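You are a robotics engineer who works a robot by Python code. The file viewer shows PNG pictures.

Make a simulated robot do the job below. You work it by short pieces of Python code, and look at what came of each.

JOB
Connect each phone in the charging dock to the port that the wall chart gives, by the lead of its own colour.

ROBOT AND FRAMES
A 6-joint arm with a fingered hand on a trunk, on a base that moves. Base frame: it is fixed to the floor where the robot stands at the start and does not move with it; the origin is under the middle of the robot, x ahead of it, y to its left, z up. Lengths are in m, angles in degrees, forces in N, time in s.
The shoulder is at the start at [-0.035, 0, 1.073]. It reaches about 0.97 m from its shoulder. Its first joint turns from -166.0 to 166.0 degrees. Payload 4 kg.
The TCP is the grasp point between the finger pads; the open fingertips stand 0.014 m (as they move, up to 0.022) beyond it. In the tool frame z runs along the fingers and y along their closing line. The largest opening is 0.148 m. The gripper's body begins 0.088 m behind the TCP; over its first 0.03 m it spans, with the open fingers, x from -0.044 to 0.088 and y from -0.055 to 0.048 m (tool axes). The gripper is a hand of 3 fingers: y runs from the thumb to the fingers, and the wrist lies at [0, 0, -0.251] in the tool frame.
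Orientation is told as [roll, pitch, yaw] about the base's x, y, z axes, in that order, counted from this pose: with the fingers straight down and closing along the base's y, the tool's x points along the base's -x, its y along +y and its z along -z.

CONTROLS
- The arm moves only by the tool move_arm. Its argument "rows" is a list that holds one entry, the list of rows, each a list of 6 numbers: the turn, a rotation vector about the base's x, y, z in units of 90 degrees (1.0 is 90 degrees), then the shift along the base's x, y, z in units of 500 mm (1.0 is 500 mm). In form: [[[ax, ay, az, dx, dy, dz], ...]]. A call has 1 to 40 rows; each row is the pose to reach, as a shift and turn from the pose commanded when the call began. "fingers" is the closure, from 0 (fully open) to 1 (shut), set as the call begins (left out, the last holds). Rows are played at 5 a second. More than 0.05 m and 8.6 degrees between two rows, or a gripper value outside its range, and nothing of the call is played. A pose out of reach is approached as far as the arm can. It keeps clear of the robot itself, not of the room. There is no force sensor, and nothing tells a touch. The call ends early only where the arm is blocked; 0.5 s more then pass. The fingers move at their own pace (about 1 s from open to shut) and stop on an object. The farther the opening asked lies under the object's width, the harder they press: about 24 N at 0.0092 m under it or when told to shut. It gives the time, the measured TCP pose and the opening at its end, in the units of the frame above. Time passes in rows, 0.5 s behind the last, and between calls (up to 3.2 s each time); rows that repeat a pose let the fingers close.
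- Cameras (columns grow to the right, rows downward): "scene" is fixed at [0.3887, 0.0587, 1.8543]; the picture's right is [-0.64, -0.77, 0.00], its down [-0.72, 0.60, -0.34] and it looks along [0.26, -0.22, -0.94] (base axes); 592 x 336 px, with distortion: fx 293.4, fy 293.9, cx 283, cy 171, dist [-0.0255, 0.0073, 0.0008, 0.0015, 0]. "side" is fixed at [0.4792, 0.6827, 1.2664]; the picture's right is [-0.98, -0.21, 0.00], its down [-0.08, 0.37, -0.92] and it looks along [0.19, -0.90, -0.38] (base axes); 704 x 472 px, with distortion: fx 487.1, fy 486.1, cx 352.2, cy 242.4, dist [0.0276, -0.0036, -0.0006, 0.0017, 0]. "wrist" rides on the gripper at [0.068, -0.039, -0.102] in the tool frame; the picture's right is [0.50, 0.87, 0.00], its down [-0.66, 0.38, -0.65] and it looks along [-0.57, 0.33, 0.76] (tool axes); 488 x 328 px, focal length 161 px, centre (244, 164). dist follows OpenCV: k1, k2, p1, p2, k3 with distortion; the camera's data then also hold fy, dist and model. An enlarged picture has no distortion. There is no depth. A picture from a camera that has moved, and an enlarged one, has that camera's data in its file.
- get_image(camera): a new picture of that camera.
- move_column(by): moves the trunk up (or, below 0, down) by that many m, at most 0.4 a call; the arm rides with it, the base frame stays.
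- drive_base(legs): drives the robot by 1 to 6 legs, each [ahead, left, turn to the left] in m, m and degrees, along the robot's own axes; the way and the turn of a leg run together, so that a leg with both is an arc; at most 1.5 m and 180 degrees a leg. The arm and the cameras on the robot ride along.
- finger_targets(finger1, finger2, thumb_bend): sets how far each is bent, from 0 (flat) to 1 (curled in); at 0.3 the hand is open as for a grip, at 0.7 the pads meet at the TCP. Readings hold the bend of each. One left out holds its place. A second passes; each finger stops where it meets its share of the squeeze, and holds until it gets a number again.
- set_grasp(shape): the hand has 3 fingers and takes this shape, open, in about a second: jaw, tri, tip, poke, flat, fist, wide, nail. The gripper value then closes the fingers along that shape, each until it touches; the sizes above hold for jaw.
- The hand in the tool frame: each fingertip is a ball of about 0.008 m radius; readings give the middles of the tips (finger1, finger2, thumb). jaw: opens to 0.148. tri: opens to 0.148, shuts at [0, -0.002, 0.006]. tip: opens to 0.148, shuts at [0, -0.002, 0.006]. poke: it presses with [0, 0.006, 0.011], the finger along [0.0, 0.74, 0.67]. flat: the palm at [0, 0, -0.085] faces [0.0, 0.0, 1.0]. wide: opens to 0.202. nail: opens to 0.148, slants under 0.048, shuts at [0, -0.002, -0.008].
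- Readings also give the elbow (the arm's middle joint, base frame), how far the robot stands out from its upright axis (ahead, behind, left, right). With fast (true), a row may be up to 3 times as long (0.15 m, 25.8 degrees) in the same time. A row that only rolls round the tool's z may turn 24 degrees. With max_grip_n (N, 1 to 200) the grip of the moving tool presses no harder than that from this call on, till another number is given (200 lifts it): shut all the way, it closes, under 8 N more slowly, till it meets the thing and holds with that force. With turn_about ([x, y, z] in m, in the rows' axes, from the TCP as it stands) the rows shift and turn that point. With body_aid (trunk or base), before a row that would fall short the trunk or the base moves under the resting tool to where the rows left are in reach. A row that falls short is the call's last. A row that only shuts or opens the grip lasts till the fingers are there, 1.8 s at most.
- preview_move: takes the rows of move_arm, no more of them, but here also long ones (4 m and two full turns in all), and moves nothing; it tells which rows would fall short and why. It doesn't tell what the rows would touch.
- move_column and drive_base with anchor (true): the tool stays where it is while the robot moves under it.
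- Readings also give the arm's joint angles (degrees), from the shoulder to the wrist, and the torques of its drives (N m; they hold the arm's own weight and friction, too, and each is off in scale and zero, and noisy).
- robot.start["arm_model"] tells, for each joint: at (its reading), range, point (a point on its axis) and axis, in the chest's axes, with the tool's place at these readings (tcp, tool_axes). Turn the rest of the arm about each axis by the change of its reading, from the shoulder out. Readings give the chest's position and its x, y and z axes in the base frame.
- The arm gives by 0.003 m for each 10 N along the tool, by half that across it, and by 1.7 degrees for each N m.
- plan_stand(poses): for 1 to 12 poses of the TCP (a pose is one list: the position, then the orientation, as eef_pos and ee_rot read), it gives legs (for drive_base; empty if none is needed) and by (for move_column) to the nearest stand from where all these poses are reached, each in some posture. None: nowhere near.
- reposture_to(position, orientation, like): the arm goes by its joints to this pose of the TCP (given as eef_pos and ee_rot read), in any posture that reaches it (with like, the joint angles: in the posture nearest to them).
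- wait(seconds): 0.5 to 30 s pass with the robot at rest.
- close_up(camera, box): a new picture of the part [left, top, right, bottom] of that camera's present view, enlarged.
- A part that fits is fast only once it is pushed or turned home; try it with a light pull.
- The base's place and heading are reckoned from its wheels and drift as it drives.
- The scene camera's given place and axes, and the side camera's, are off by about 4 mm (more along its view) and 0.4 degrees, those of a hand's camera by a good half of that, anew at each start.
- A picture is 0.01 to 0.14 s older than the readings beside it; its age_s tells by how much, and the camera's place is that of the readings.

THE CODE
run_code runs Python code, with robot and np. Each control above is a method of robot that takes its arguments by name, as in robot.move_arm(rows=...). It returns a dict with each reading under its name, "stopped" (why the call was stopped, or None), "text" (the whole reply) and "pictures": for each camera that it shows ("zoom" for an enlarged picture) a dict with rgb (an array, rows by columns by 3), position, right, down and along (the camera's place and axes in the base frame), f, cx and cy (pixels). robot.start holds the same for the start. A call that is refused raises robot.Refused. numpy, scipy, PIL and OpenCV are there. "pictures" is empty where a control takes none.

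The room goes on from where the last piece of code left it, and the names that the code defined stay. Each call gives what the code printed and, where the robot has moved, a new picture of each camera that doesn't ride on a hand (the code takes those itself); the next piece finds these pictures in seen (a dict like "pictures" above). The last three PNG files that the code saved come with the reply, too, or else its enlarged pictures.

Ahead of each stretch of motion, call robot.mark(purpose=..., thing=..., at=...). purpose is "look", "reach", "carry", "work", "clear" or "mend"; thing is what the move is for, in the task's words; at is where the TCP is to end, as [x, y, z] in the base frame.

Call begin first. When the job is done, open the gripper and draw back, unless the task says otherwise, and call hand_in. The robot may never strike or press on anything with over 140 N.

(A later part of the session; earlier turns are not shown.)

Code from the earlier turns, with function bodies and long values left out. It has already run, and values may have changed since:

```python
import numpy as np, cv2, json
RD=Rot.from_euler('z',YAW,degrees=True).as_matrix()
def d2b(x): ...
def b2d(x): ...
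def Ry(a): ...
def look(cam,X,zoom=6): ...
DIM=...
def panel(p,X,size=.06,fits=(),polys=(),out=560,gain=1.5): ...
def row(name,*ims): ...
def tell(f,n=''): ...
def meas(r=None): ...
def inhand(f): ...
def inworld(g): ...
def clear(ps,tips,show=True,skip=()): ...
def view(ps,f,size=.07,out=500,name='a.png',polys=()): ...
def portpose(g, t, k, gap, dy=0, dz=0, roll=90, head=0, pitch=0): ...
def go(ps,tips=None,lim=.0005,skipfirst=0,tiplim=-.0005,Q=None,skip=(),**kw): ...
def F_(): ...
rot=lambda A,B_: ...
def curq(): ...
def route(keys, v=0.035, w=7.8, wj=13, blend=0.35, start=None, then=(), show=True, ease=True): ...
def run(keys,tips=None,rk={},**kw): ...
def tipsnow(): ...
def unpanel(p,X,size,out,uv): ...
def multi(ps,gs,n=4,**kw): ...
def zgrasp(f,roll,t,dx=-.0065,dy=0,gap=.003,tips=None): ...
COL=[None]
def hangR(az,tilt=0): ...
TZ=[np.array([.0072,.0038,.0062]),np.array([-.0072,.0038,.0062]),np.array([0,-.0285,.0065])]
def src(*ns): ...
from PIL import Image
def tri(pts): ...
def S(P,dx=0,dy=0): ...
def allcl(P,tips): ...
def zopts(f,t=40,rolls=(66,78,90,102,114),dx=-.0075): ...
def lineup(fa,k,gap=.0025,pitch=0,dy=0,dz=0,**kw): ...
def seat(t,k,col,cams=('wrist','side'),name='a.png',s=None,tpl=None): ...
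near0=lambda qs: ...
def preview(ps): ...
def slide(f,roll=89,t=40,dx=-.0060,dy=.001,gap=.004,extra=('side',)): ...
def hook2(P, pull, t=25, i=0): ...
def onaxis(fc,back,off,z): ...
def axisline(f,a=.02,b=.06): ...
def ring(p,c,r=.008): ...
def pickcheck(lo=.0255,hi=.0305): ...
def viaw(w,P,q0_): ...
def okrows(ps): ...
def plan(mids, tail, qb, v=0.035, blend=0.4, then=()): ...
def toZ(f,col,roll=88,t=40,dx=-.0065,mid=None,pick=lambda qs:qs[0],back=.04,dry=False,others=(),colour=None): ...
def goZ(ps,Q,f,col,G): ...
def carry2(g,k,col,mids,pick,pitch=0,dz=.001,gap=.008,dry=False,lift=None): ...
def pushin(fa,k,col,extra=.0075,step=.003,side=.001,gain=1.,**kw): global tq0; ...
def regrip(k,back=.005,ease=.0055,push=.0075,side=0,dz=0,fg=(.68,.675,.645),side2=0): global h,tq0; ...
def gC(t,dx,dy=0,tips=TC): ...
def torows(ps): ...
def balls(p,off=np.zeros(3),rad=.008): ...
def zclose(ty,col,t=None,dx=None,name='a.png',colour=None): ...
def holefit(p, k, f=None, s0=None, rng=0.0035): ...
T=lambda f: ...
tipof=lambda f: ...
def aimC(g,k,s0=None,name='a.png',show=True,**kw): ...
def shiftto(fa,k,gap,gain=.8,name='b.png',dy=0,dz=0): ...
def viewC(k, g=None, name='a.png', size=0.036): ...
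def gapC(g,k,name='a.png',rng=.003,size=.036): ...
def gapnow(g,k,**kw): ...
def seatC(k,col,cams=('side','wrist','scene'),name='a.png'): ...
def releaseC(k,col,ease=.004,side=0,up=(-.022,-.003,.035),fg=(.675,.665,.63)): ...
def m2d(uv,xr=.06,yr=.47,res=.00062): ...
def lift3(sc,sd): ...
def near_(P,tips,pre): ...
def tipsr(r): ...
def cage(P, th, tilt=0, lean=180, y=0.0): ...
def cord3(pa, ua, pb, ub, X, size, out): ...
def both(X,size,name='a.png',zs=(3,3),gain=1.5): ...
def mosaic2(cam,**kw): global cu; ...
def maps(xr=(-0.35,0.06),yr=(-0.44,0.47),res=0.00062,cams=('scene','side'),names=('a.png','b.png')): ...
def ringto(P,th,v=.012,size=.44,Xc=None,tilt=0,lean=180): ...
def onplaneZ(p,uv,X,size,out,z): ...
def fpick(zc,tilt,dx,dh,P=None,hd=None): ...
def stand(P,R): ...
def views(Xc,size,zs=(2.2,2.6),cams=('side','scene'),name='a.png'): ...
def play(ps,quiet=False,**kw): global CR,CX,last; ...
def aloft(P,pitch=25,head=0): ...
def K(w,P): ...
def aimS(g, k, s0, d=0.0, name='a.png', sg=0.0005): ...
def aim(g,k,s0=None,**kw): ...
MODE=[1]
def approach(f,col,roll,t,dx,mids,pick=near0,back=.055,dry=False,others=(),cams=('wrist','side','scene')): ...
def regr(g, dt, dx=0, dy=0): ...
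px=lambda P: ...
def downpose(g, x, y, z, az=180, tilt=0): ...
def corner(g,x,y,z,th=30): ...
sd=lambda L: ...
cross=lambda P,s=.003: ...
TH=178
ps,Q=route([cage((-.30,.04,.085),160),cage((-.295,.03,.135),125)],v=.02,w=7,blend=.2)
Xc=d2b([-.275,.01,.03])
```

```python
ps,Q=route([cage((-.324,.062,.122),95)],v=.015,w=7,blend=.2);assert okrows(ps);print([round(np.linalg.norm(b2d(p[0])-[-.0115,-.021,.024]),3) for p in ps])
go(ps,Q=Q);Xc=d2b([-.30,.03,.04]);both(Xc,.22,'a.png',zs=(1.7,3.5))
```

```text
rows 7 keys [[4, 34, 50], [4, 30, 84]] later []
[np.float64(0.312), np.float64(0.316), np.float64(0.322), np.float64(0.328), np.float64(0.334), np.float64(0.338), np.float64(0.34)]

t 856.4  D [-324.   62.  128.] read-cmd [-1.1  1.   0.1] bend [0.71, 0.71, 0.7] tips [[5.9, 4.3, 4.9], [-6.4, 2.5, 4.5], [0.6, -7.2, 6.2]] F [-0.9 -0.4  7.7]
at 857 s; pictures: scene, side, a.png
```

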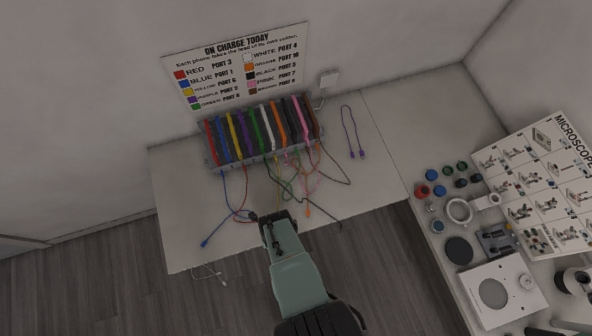

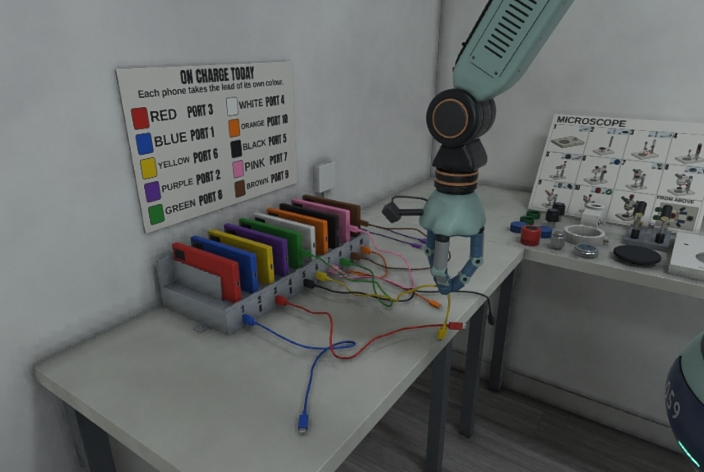

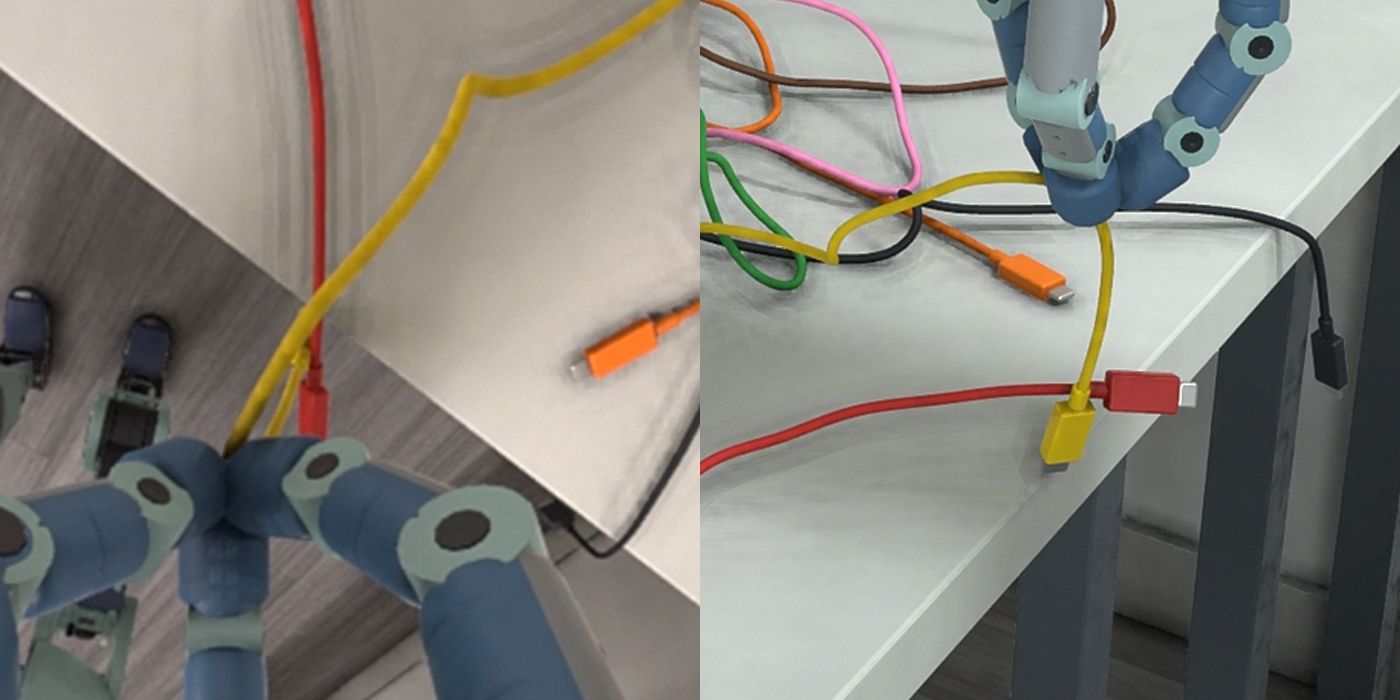

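```python
ps,Q=route([cage((-.337,.045,.118),90),cage((-.346,.05,.06),90)],v=.015,w=7,blend=.15);assert okrows(ps);print([round(np.linalg.norm(b2d(p[0])-[-.0115,-.021,.024]),3) for p in ps])
go(ps,Q=Q);Xc=d2b([-.31,.04,.0]);both(Xc,.22,'a.png',zs=(1.4,3.5))
```

```text
rows 8 keys [[4, 30, 84], [5, 28, 86], [7, 18, 85]] later []
[np.float64(0.341), np.float64(0.344), np.float64(0.346), np.float64(0.345), np.float64(0.344), np.float64(0.344), np.float64(0.344), np.float64(0.345)]

t 858.5  D [-346.   50.   66.] read-cmd [-1.2 -0.2 -0.1] bend [0.71, 0.71, 0.7] tips [[5.5, 3.6, 4.6], [-6.4, 2.5, 4.5], [0.6, -7.2, 6.2]] F [-0.6 -0.4 11.1]
at 859 s; pictures: scene, side, a.png
```

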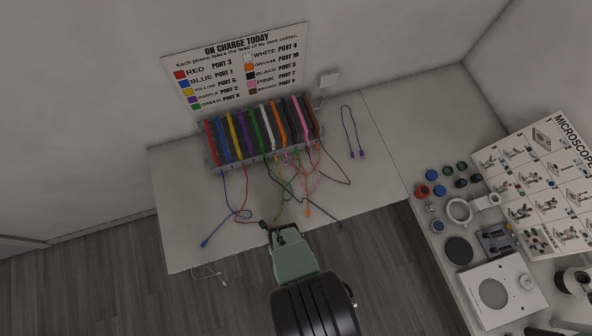

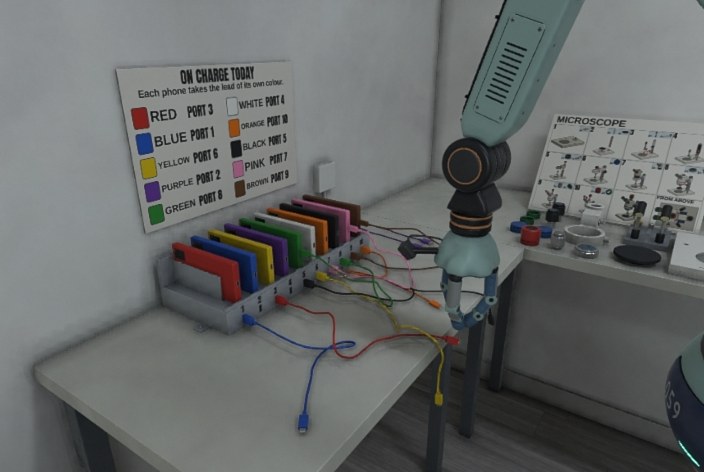

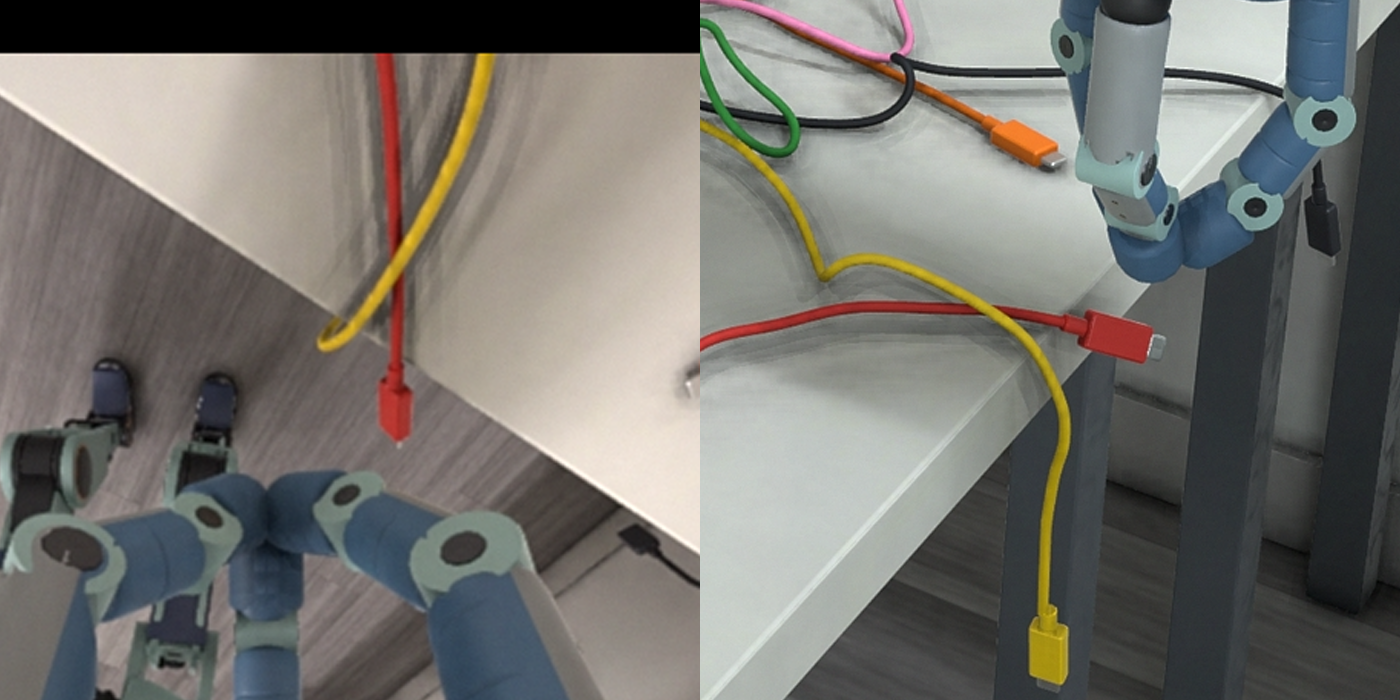

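```python
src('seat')
for k,c in ((6,'yellow'),(5,'black'),(7,'pink')):
    try: seat('A',k,c,cams=('side','scene'))
    except Exception as e: print(e)
Image.open('a.png').save('c.png')
Xb=d2b([-.328,-.177,-.055]);pS=look('scene',Xb,6);pD=look('side',Xb,6);pW=look('wrist',Xb,4)
row('a.png',*[panel(p,Xb,.1,out=560,gain=2.3) for p in (pS,pD,pW)])
```

```text
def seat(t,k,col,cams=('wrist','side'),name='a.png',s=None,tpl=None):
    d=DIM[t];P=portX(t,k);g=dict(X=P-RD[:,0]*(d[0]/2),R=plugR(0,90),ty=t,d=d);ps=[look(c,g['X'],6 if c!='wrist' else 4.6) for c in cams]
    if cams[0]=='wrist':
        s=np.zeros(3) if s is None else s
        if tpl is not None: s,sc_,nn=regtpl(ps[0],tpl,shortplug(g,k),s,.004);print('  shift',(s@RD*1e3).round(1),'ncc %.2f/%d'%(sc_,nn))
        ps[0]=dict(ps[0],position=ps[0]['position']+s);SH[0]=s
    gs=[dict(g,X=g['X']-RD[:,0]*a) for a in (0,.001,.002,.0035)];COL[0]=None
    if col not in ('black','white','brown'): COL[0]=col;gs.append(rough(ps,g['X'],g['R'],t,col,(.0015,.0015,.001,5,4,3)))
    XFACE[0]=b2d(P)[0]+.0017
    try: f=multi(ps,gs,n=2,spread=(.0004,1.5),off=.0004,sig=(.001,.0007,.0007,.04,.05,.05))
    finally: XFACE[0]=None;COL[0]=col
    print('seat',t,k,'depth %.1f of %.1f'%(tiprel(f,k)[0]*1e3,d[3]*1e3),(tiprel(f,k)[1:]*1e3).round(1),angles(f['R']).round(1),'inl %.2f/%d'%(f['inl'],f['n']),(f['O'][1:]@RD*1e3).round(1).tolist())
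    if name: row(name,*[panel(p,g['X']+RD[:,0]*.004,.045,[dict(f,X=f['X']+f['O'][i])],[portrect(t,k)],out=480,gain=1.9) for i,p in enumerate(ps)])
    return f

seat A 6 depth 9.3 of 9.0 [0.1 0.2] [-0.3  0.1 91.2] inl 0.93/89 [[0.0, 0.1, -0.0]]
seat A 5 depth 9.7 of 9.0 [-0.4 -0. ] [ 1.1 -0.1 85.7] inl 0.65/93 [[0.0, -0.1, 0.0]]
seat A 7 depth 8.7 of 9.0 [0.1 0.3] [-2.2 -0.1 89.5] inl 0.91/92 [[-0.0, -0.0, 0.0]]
at 860 s; pictures: c.png, a.png
```

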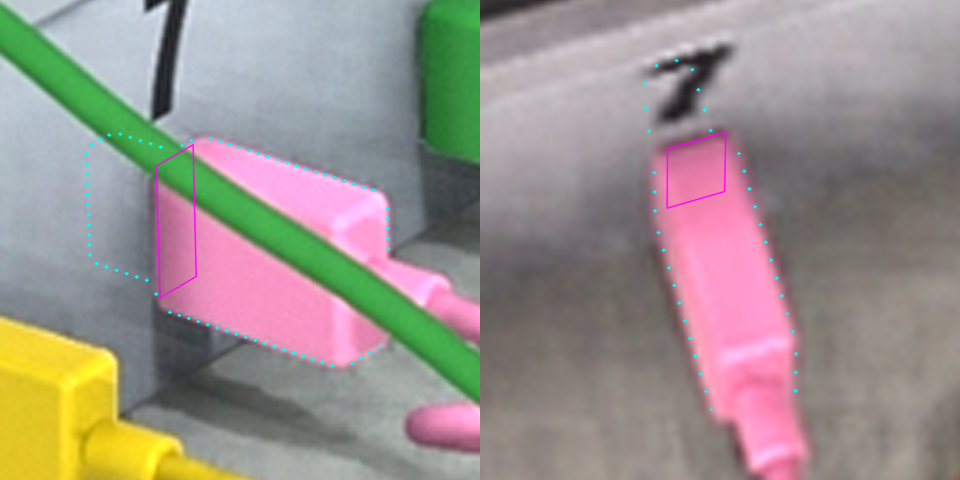

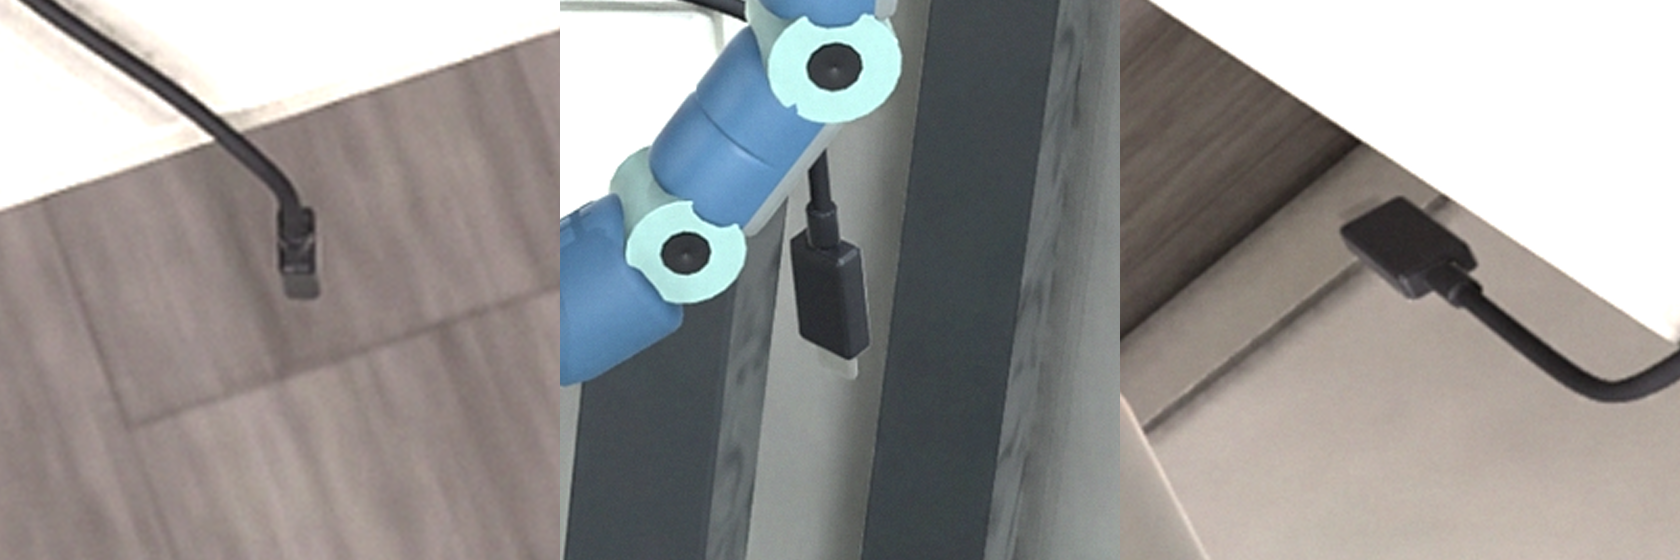

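```python
U=lambda p,uv:(p,unpanel(p,Xb,.1,560,uv))
Xk=tri([U(pS,(298,255)),U(pD,(832-560,298)),U(pW,(1405-1120,248))]);print(b2d(Xk))
ps=[look('wrist',Xk,4.5),look('side',Xk,6),look('scene',Xk,6)];COL[0]=None
gs=[dict(X=Xk,R=RD@Ry(tl)@RD.T@hangR(az),ty='C',d=DIM['C']) for az in (150,165,180,195) for tl in (5,12)]
fb=multi(ps,gs,n=3,off=.0015);tell(fb);print((RD.T@fb['R']).T.round(2),(fb['O'][1:]@RD*1e3).round(1));view(ps,fb,.07,out=420,name='a.png')
for t in (34,26): print(t);zopts(fb,t,(66,78,90,102,114),dx=-.0067)
```

```text
[-0.3246 -0.1834 -0.0639]
 pos mm [-324.8 -183.1  -64.2] head,pitch,roll [-130.8  -78.3  161.3] sd [1.13 0.29 0.82 1.46 0.73 0.58] inl 0.73/143
[[-0.13 -0.15 -0.98]
 [-0.92  0.38  0.07]
 [ 0.36  0.91 -0.19]] [[ 0.4 -0.9  1.5]
 [ 1.2 -0.7  0.3]]
34
0 90 (0.4, 'f2L1', 'table') [[42, 68, 131, 6, -76, -96]] wrist [-0.5  -0.07  0.09]
0 102 (3.7, 'f2L1', 'table') [[51, 67, 132, -11, -74, -103]] wrist [-0.51 -0.11  0.1 ]
0 114 (7.4, 'f2L1', 'table') [[59, 66, 129, 151, 67, 73], [59, 66, 129, -29, -67, -107]] wrist [-0.52 -0.15  0.11]
26
0 78 (-0.3, 'f2L1', 'table') [[33, 74, 127, -155, 86, 92], [33, 74, 127, 25, -86, -88]] wrist [-0.49 -0.02  0.06]
0 90 (2.7, 'f2L1', 'table') [[43, 74, 130, 5, -89, -96]] wrist [-0.52 -0.06  0.06]
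0 102 (6.1, 'f2L1', 'table') [[53, 73, 130, -15, -86, -104]] wrist [-0.53 -0.11  0.07]
0 114 (10.3, 'f2L1', 'table') [[62, 71, 128, 147, 77, 71], [62, 71, 128, -33, -77, -109]] wrist [-0.54 -0.16  0.08]
at 860 s; pictures: a.png
```

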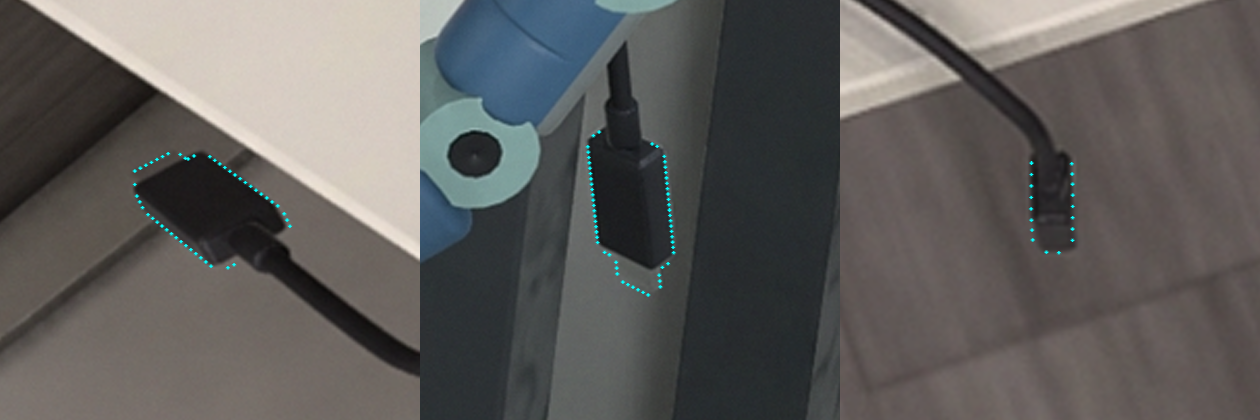

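```python
for t,r in ((31,108),(30,108),(30,110),(28,108)): G=zgrasp(fb,r,t,dx=-.0062,gap=.005,tips=TZ);print(t,r,allcl(G,TZ),S(G))
print(curq().round());mids=[(.1,(-.36,-.03,.065)),(.6,(-.385,-.14,.02))]
approach(fb,'black',108,30,-.0062,mids,pick=near0,back=.04,dry=True)
```

```text
31 108 (6.7, 'f2L1', 'table') [[56, 69, 130, 158, 75, 74], [56, 69, 130, -22, -75, -106]]
30 108 (7.1, 'f2L1', 'table') [[57, 69, 130, 158, 76, 73], [57, 69, 130, -22, -76, -107]]
30 110 (7.7, 'f2L1', 'table') [[58, 69, 130, 155, 75, 73], [58, 69, 130, -25, -75, -107]]
28 108 (7.7, 'f2L1', 'table') [[57, 71, 130, 157, 79, 73], [57, 71, 130, -23, -79, -107]]
[ 21.  30. 127.   7.  18.  85.]
rows 27 variant 0 7.8 from [ 7. 18. 85.] to [ -25.  -80. -110.] twist (181, 187) q3 144.0
plug (np.float64(0.0201), 'nail2', 26) []
at 860 s; pictures: scene, side
```

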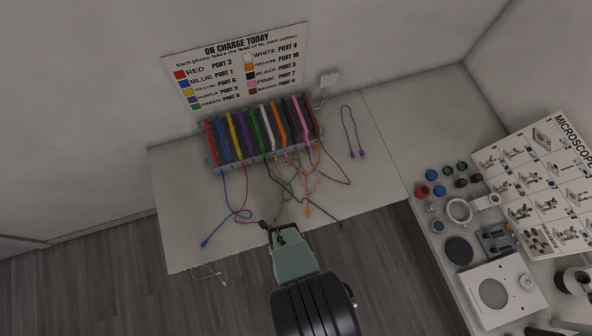

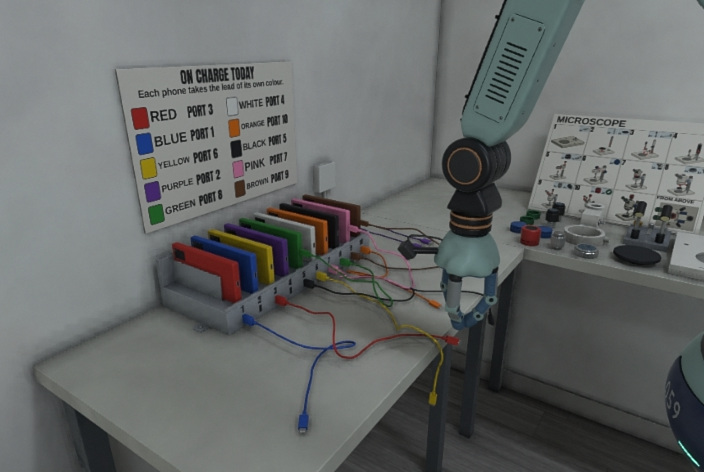

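```python
COL[0]='black';f=toZ(fb,'black',108,30,-.0062,mid=mids,pick=near0,colour=False)
```

```text
rows 28 variant 0 7.8 from [ 7. 18. 85.] to [ -25.  -80. -110.] twist (181, 187) q3 144.0
plug (np.float64(0.0201), 'nail2', 27) (np.float64(0.1739), 'f2L1', 2) at grasp (7.1, 'f2L1', 'table') []

t 866.6  D [-359.7 -162.7  -32.8] read-cmd [0.4 0.3 0.4] bend [0.7, 0.7, 0.59] tips [[7.5, 4.0, 6.3], [-7.0, 4.2, 5.6], [-0.1, -27.2, 5.6]] F [ 13.7  -3.1 -14.1]
 pos mm [-322.6 -183.2  -61.9] head,pitch,roll [-117.8  -77.5  172.9] sd [0.36 1.44 0.7  0.98 0.85 1.68] inl 0.78/83
  moved [-2.5 -1.9  0.2]
balls f1,f2,th in plug [[-19.1, 42.7, 4.3], [-31.8, 35.8, 6.2], [-24.9, 30.5, -24.8]] wrist dir [-0.53  0.81 -0.25]
at 867 s; pictures: scene, side, a.png
```

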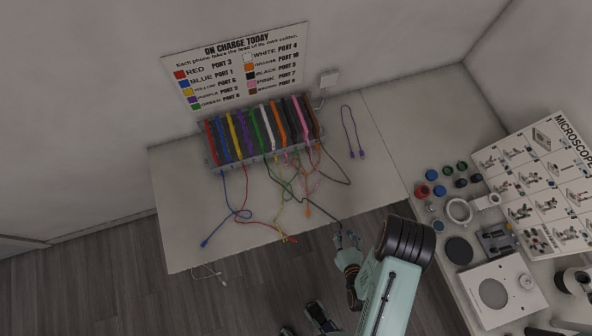

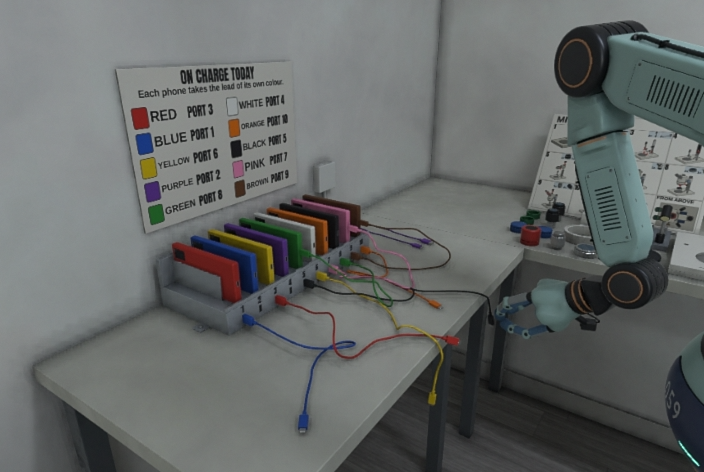

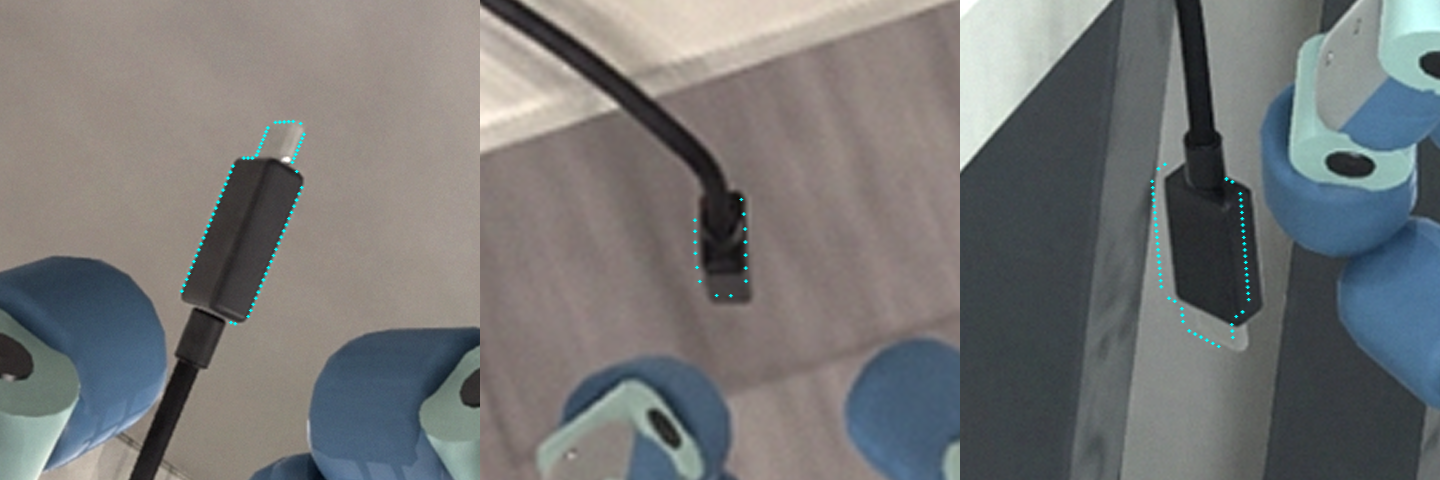

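```python
for r in (104,106,108): G=zgrasp(f,r,30,dx=-.0062,dy=.001,gap=.004,tips=TZ);print(r,allcl(G,TZ),round(rot(G[1],meas()[1]),1))
f=slide(f,107,30,-.0062,dy=.001,extra=('side','scene'))
```

```text
104 (5.2, 'f2L1', 'table') 4.0
106 (5.9, 'f2L1', 'table') 3.0
108 (6.5, 'f2L1', 'table') 3.1
(np.float64(0.0029), 'f1L2', 4)
table:6.3 f2L1@4 | table:6.8 f2L2@4
 pos mm [-323.2 -183.6  -62. ] head,pitch,roll [-119.6  -77.3  171.5] sd [0.15 1.11 0.63 0.99 0.6  1.03] inl 0.73/83
  moved [ 0.2  0.4 -0.5]
balls f1,f2,th in plug [[0.2, 8.7, 14.1], [-12.8, 2.5, 16.3], [-6.9, -3.3, -14.8]] wrist dir [-0.49  0.83 -0.25]
at 868 s; pictures: scene, side, a.png
```

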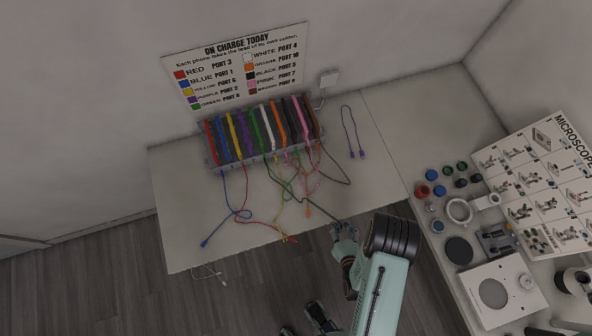

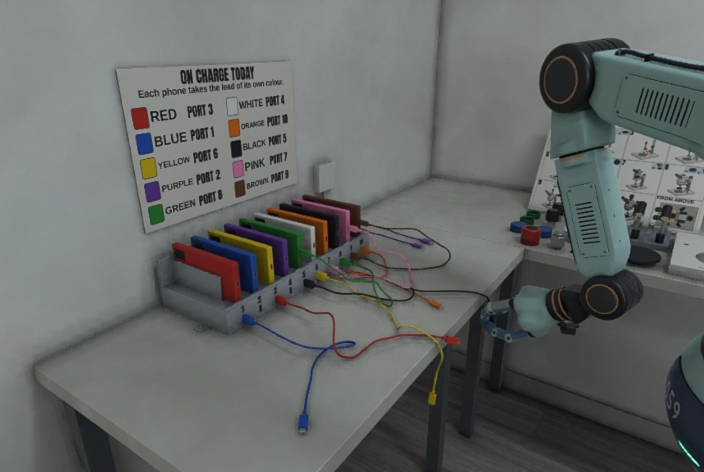

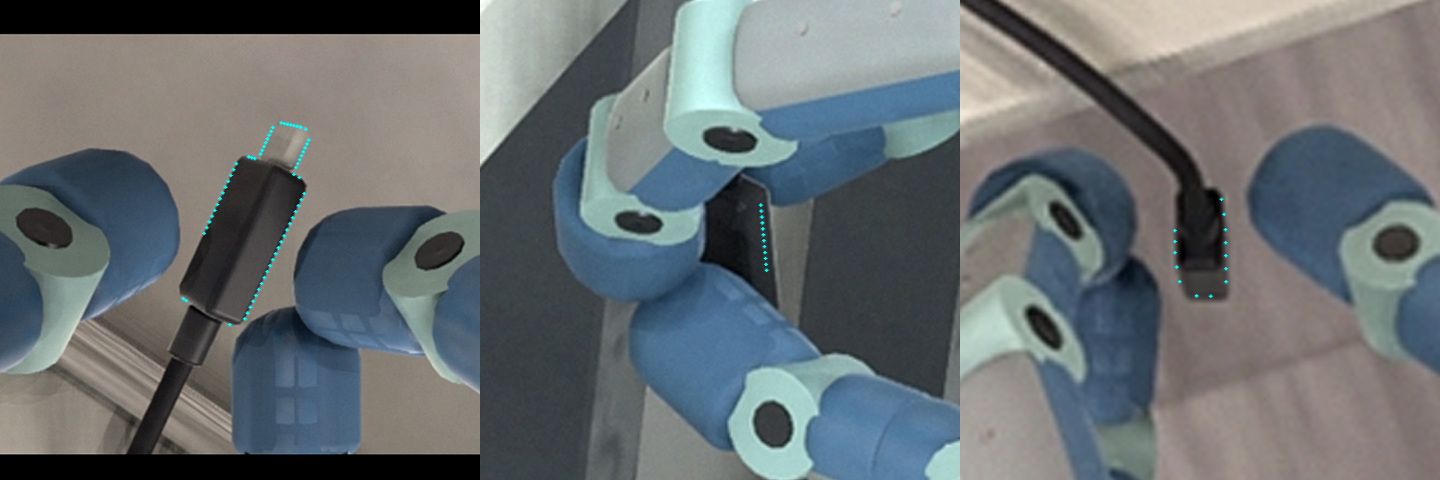

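```python
h=zclose('C','black',t=30,colour=False)
```

```text
t 869.3  D [-327.3 -169.4  -54.6] read-cmd [-0.9  0.9 -0. ] bend [0.68, 0.68, 0.7] tips [[8.2, 7.5, 8.3], [-7.4, 7.2, 8.6], [-0.4, -10.2, 7.2]] F [ 13.7  -3.4 -13.4]
inl 0.71/49
balls f1,f2,th in plug [[-1.0, 4.7, 8.7], [-14.1, -3.8, 7.6], [-6.9, -0.2, -9.4]] wrist dir [-0.52  0.85 -0.12]
at 869 s; pictures: scene, side, a.png
```

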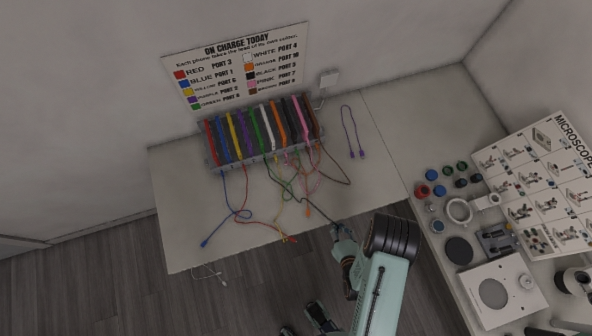

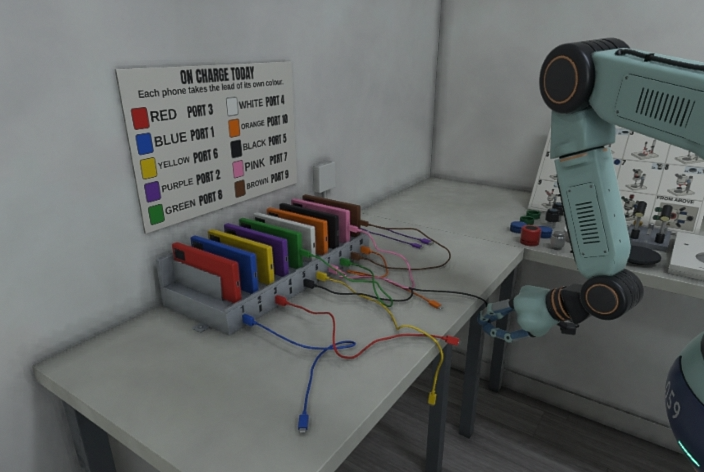

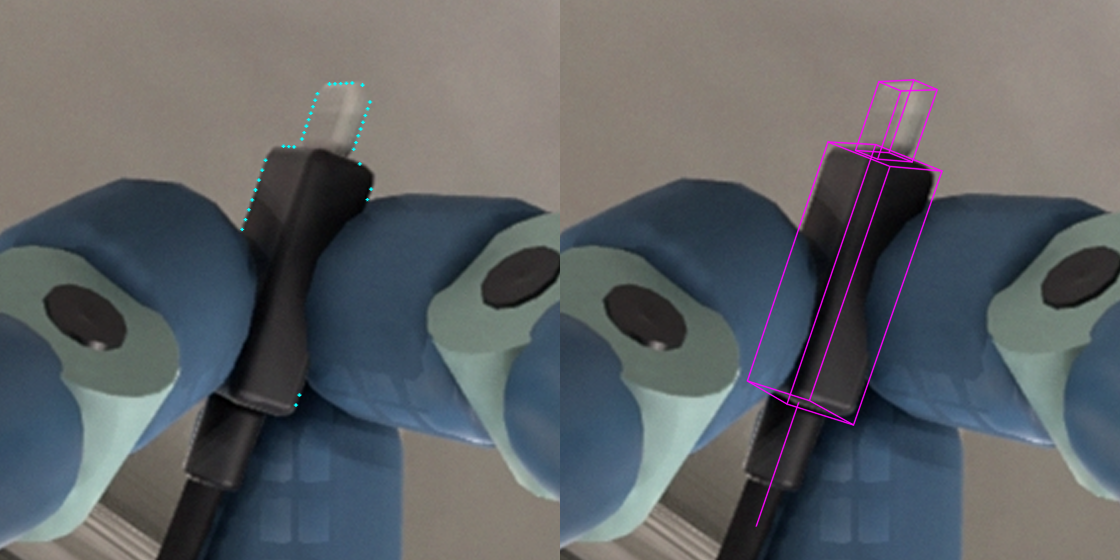

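```python
g=inhand(h);tn=tipsnow();print(curq().round(),S(portpose(g,'C',8,.008,pitch=-2)))
for gap in (.008,-.0064): P=portpose(g,'C',8,gap);print(gap,end=' ');clear([P],tn)
mids=[(.05,(-.352,-.16,-.035)),(.4,(-.34,-.15,.06)),(.75,(-.22,-.16,.15)),(.95,(-.12,-.115,.135))]
ps=carry2(g,8,'black',mids,near0,dry=True,pitch=-2);print(max(np.linalg.norm(b2d(p[0])-[-.0115,.021,.018]) for p in ps))
```

```text
[  57.   70.  130.  -22.  -80. -109.] [[33, 50, 81, 6, 14, 80]]
0.008 ph8:12.6 f1L1@0 | ph8:13.1 f1L2@0 | plC9:20.8 f1L1@0 | plC9:19.9 f1L2@0 | coC9:17.9 f2L1@0 | coC9:18.4 f2L2@0
-0.0064 dock:22.9 nail2@0 | ph8:0.6 f1L1@0 | ph8:1.1 f1L2@0 | plC9:20.8 f1L1@0 | plC9:19.9 f1L2@0 | coC9:17.7 f2L1@0 | coC9:18.2 f2L2@0
rows 29 variant 0 7.8 from [ -22.  -80. -109.] to [ 6. 14. 80.] twist (187, 190) q3 143.0
[[[-1, -3, -10], [-10, 2, 1]], [[-2, 0, -10], [-9, 3, 2]], [[-2, 3, -9], [-8, 5, 3]], [[0, 5, -8], [-6, 7, 5]], [[2, 7, -7], [-4, 7, 6]], [[5, 7, -5], [-2, 7, 7]], [[7, 6, -3], [-1, 6, 8]], [[9, 4, -2], [0, 4, 9]], [[10, 1, -1], [1, 1, 10]], [[10, 0, 0], [0, 0, 10]]]
table:5.6 f2L1@0 | table:6.1 f2L2@0 | ph8:11.8 f1L1@28 | ph8:12.3 f1L2@28 | plC9:21.7 f1L1@28 | plC9:20.4 f1L2@28 | coC9:17.9 f2L1@28 | coC9:18.4 f2L2@28
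0.38548431589679455
at 869 s; pictures: scene, side
```

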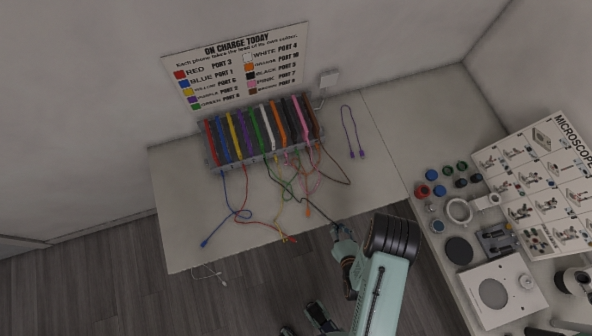

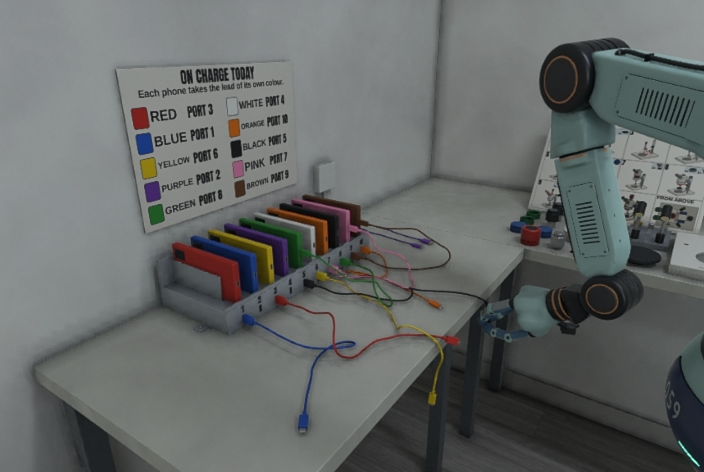

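```python
MODE[0]=0;fa=carry2(g,8,'black',mids,near0,pitch=-2,dz=0)
```

```text
rows 29 variant 0 7.8 from [ -22.  -80. -109.] to [ 6. 14. 80.] twist (187, 190) q3 143.0
table:5.6 f2L1@0 | table:6.1 f2L2@0 | ph8:11.8 f1L1@28 | ph8:12.3 f1L2@28 | plC9:21.0 f1L1@28 | plC9:20.1 f1L2@28 | coC9:17.9 f2L1@28 | coC9:18.4 f2L2@28
t 875.6  D [ -31.1 -104.9   92.5] read-cmd [-1.2  2.1 -0.2] bend [0.69, 0.68, 0.7] tips [[7.9, 6.8, 6.9], [-8.4, 5.6, 7.9], [0.0, -11.2, 7.2]] F [-0.7  0.2 -3.9]
  rim [-0.2  0.9 -0.4] 0.25 72 hole [ 3.7 -2.1  1.3] 0.2
 pos mm [ -19.6 -102.9   85. ] head,pitch,roll [ 2.5  1.9 87.8] sd [0.08 0.81 0.27 0.81 0.46 1.28] inl 0.62/64
  wrist-only inl 0.89, along ray 2.1, side score 3.7/1.8, side off [-0. -0.  0.]
tip-port [-7.77  3.02  1.04]
balls f1,f2,th in plug [[-2.4, 5.2, 9.2], [-16.1, -3.2, 6.4], [-6.5, 0.5, -9.4]] wrist dir [-0.45  0.89 -0.11]
at 876 s; pictures: scene, side, a.png
```

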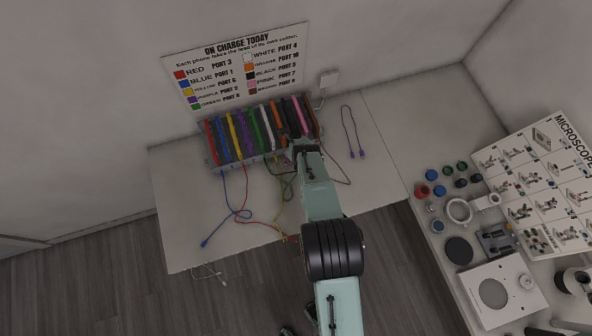

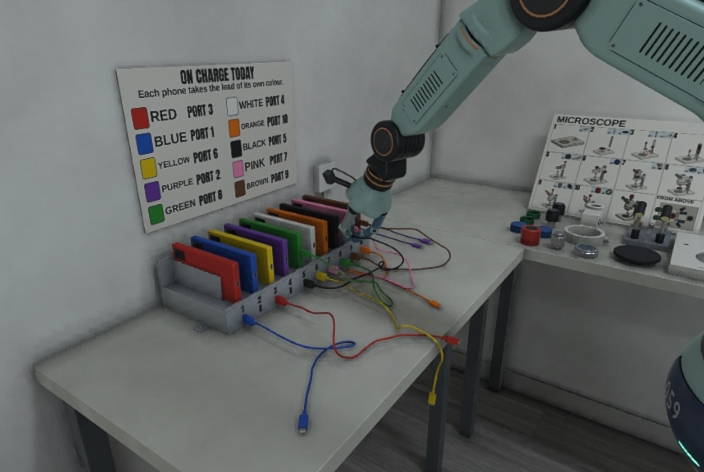

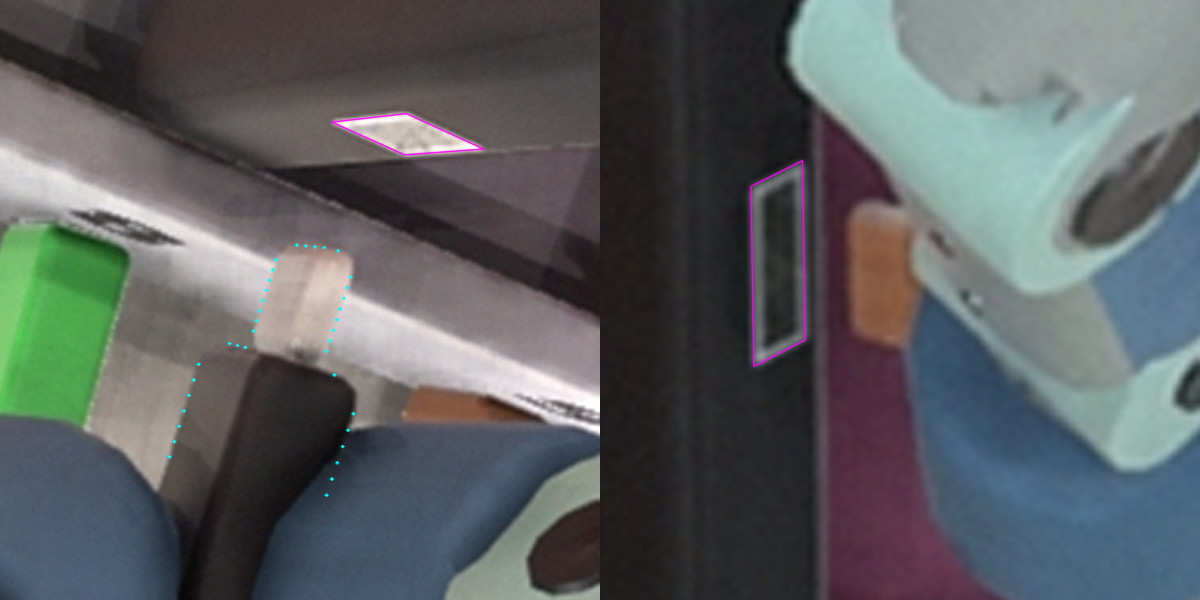

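```python
fa=aimS(inworld(fa['g']),8,fa['sh']['wrist'],-.001)
views([-.12,-.06,.03],.3,zs=(2.8,3),name='b.png')
```

```text
rim [-0.2  0.9 -0.4] 0.25 72 hole [ 2.   1.5 -0.2] 0.14 inl 0.78
 pos mm [ -19.7 -102.6   86. ] head,pitch,roll [ 2.7  1.9 87.4] sd [0.07 0.46 0.15 0.73 0.45 1.27] inl 0.78/50
tip-port [-7.88  3.36  1.97]
balls f1,f2,th in plug [[-2.3, 4.2, 9.5], [-16.0, -4.2, 6.6], [-6.4, -0.4, -9.1]] wrist dir [-0.45  0.89 -0.1 ]
at 876 s; pictures: a.png, b.png
```

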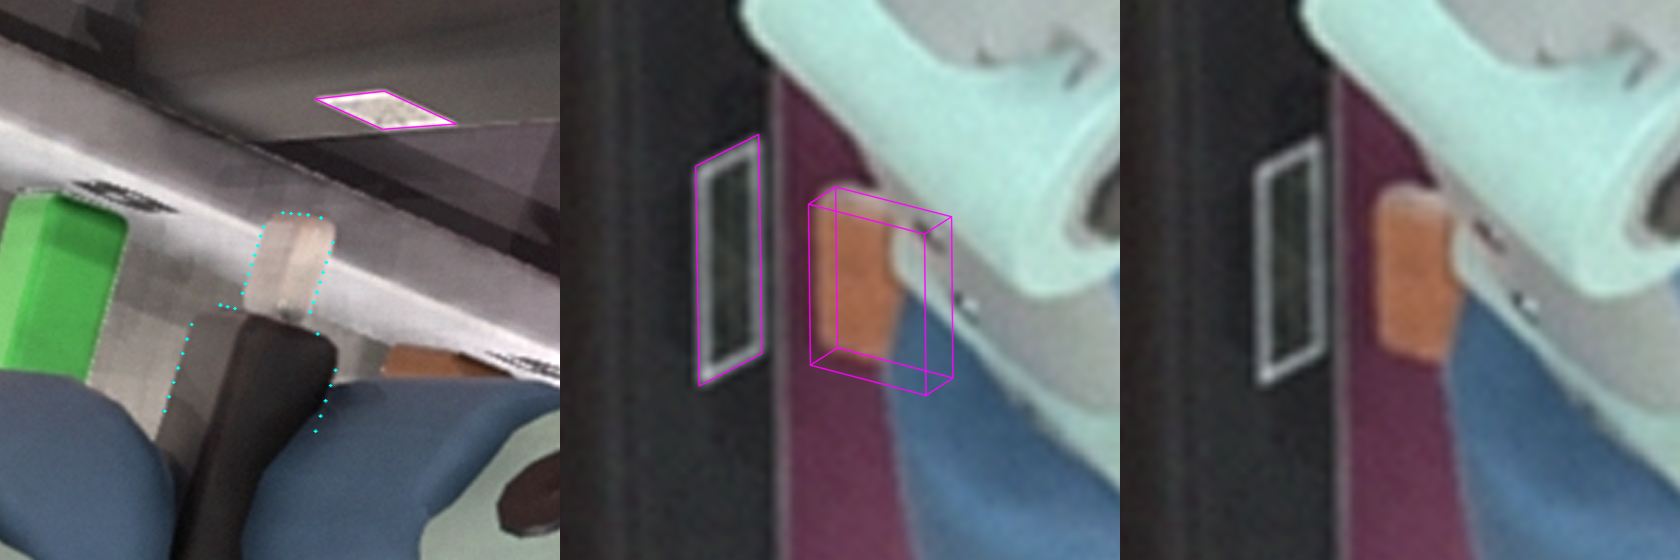

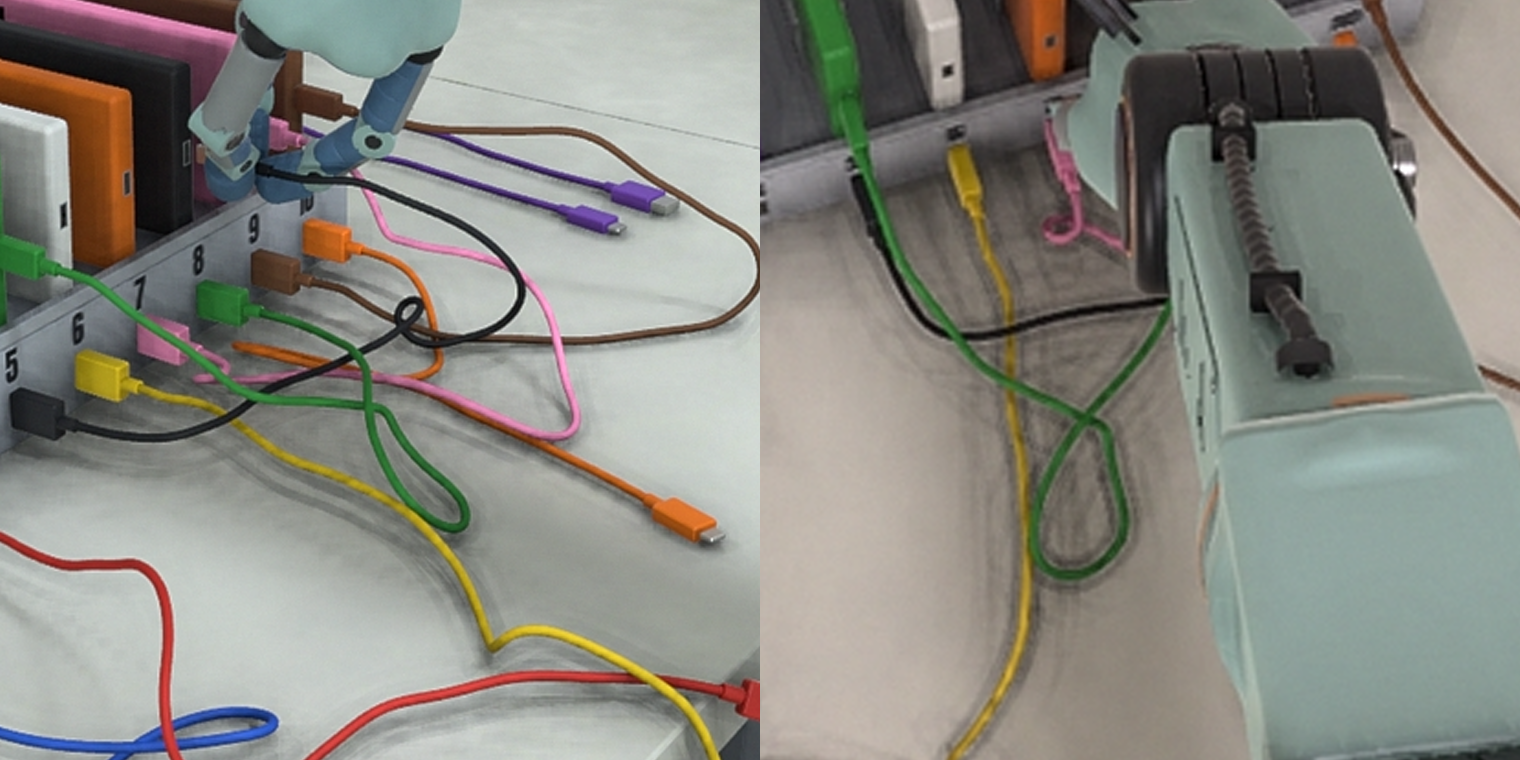

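```python
MODE[0]=1;fa=aimS(inworld(fa['g']),8,fa['sh']['wrist'],-.0005,name='b.png');fa=lineup(fa,8,gap=.003,pitch=1)
```

```text
rim [-0.2  0.9 -0.4] 0.25 72 hole [ 2.   1.4 -0.2] 0.14 inl 0.82
 pos mm [ -19.8 -102.4   86.5] head,pitch,roll [ 2.7  1.8 87.6] sd [0.07 0.46 0.15 0.72 0.47 1.34] inl 0.82/50
tip-port [-7.93  3.49  2.45]
balls f1,f2,th in plug [[-2.3, 3.8, 9.7], [-16.0, -4.7, 6.8], [-6.4, -0.9, -9.0]] wrist dir [-0.45  0.89 -0.11]
dock:27.1 nail3@1 | ph8:10.4 f1L1@1 | ph8:10.9 f1L2@1 | plC9:17.1 f1L1@1 | plC9:16.8 f1L2@1 | coC9:16.7 f2L1@1 | coC9:17.2 f2L2@1
  rim [-0.8  1.3 -0.6] 0.25 72 hole [ 1.6 -1.2  0.4] 0.22 inl 0.83
 pos mm [ -15.1 -105.1   82.9] head,pitch,roll [ 1.1  5.  89.4] sd [0.08 0.47 0.15 0.66 0.47 1.34] inl 0.83/48
tip-port [-3.27  0.34 -0.16]
balls f1,f2,th in plug [[-2.5, 5.0, 9.3], [-16.7, -2.4, 6.0], [-6.6, 0.8, -9.5]] wrist dir [-0.39  0.92 -0.11]
at 876 s; pictures: scene, side, b.png, a.png
```

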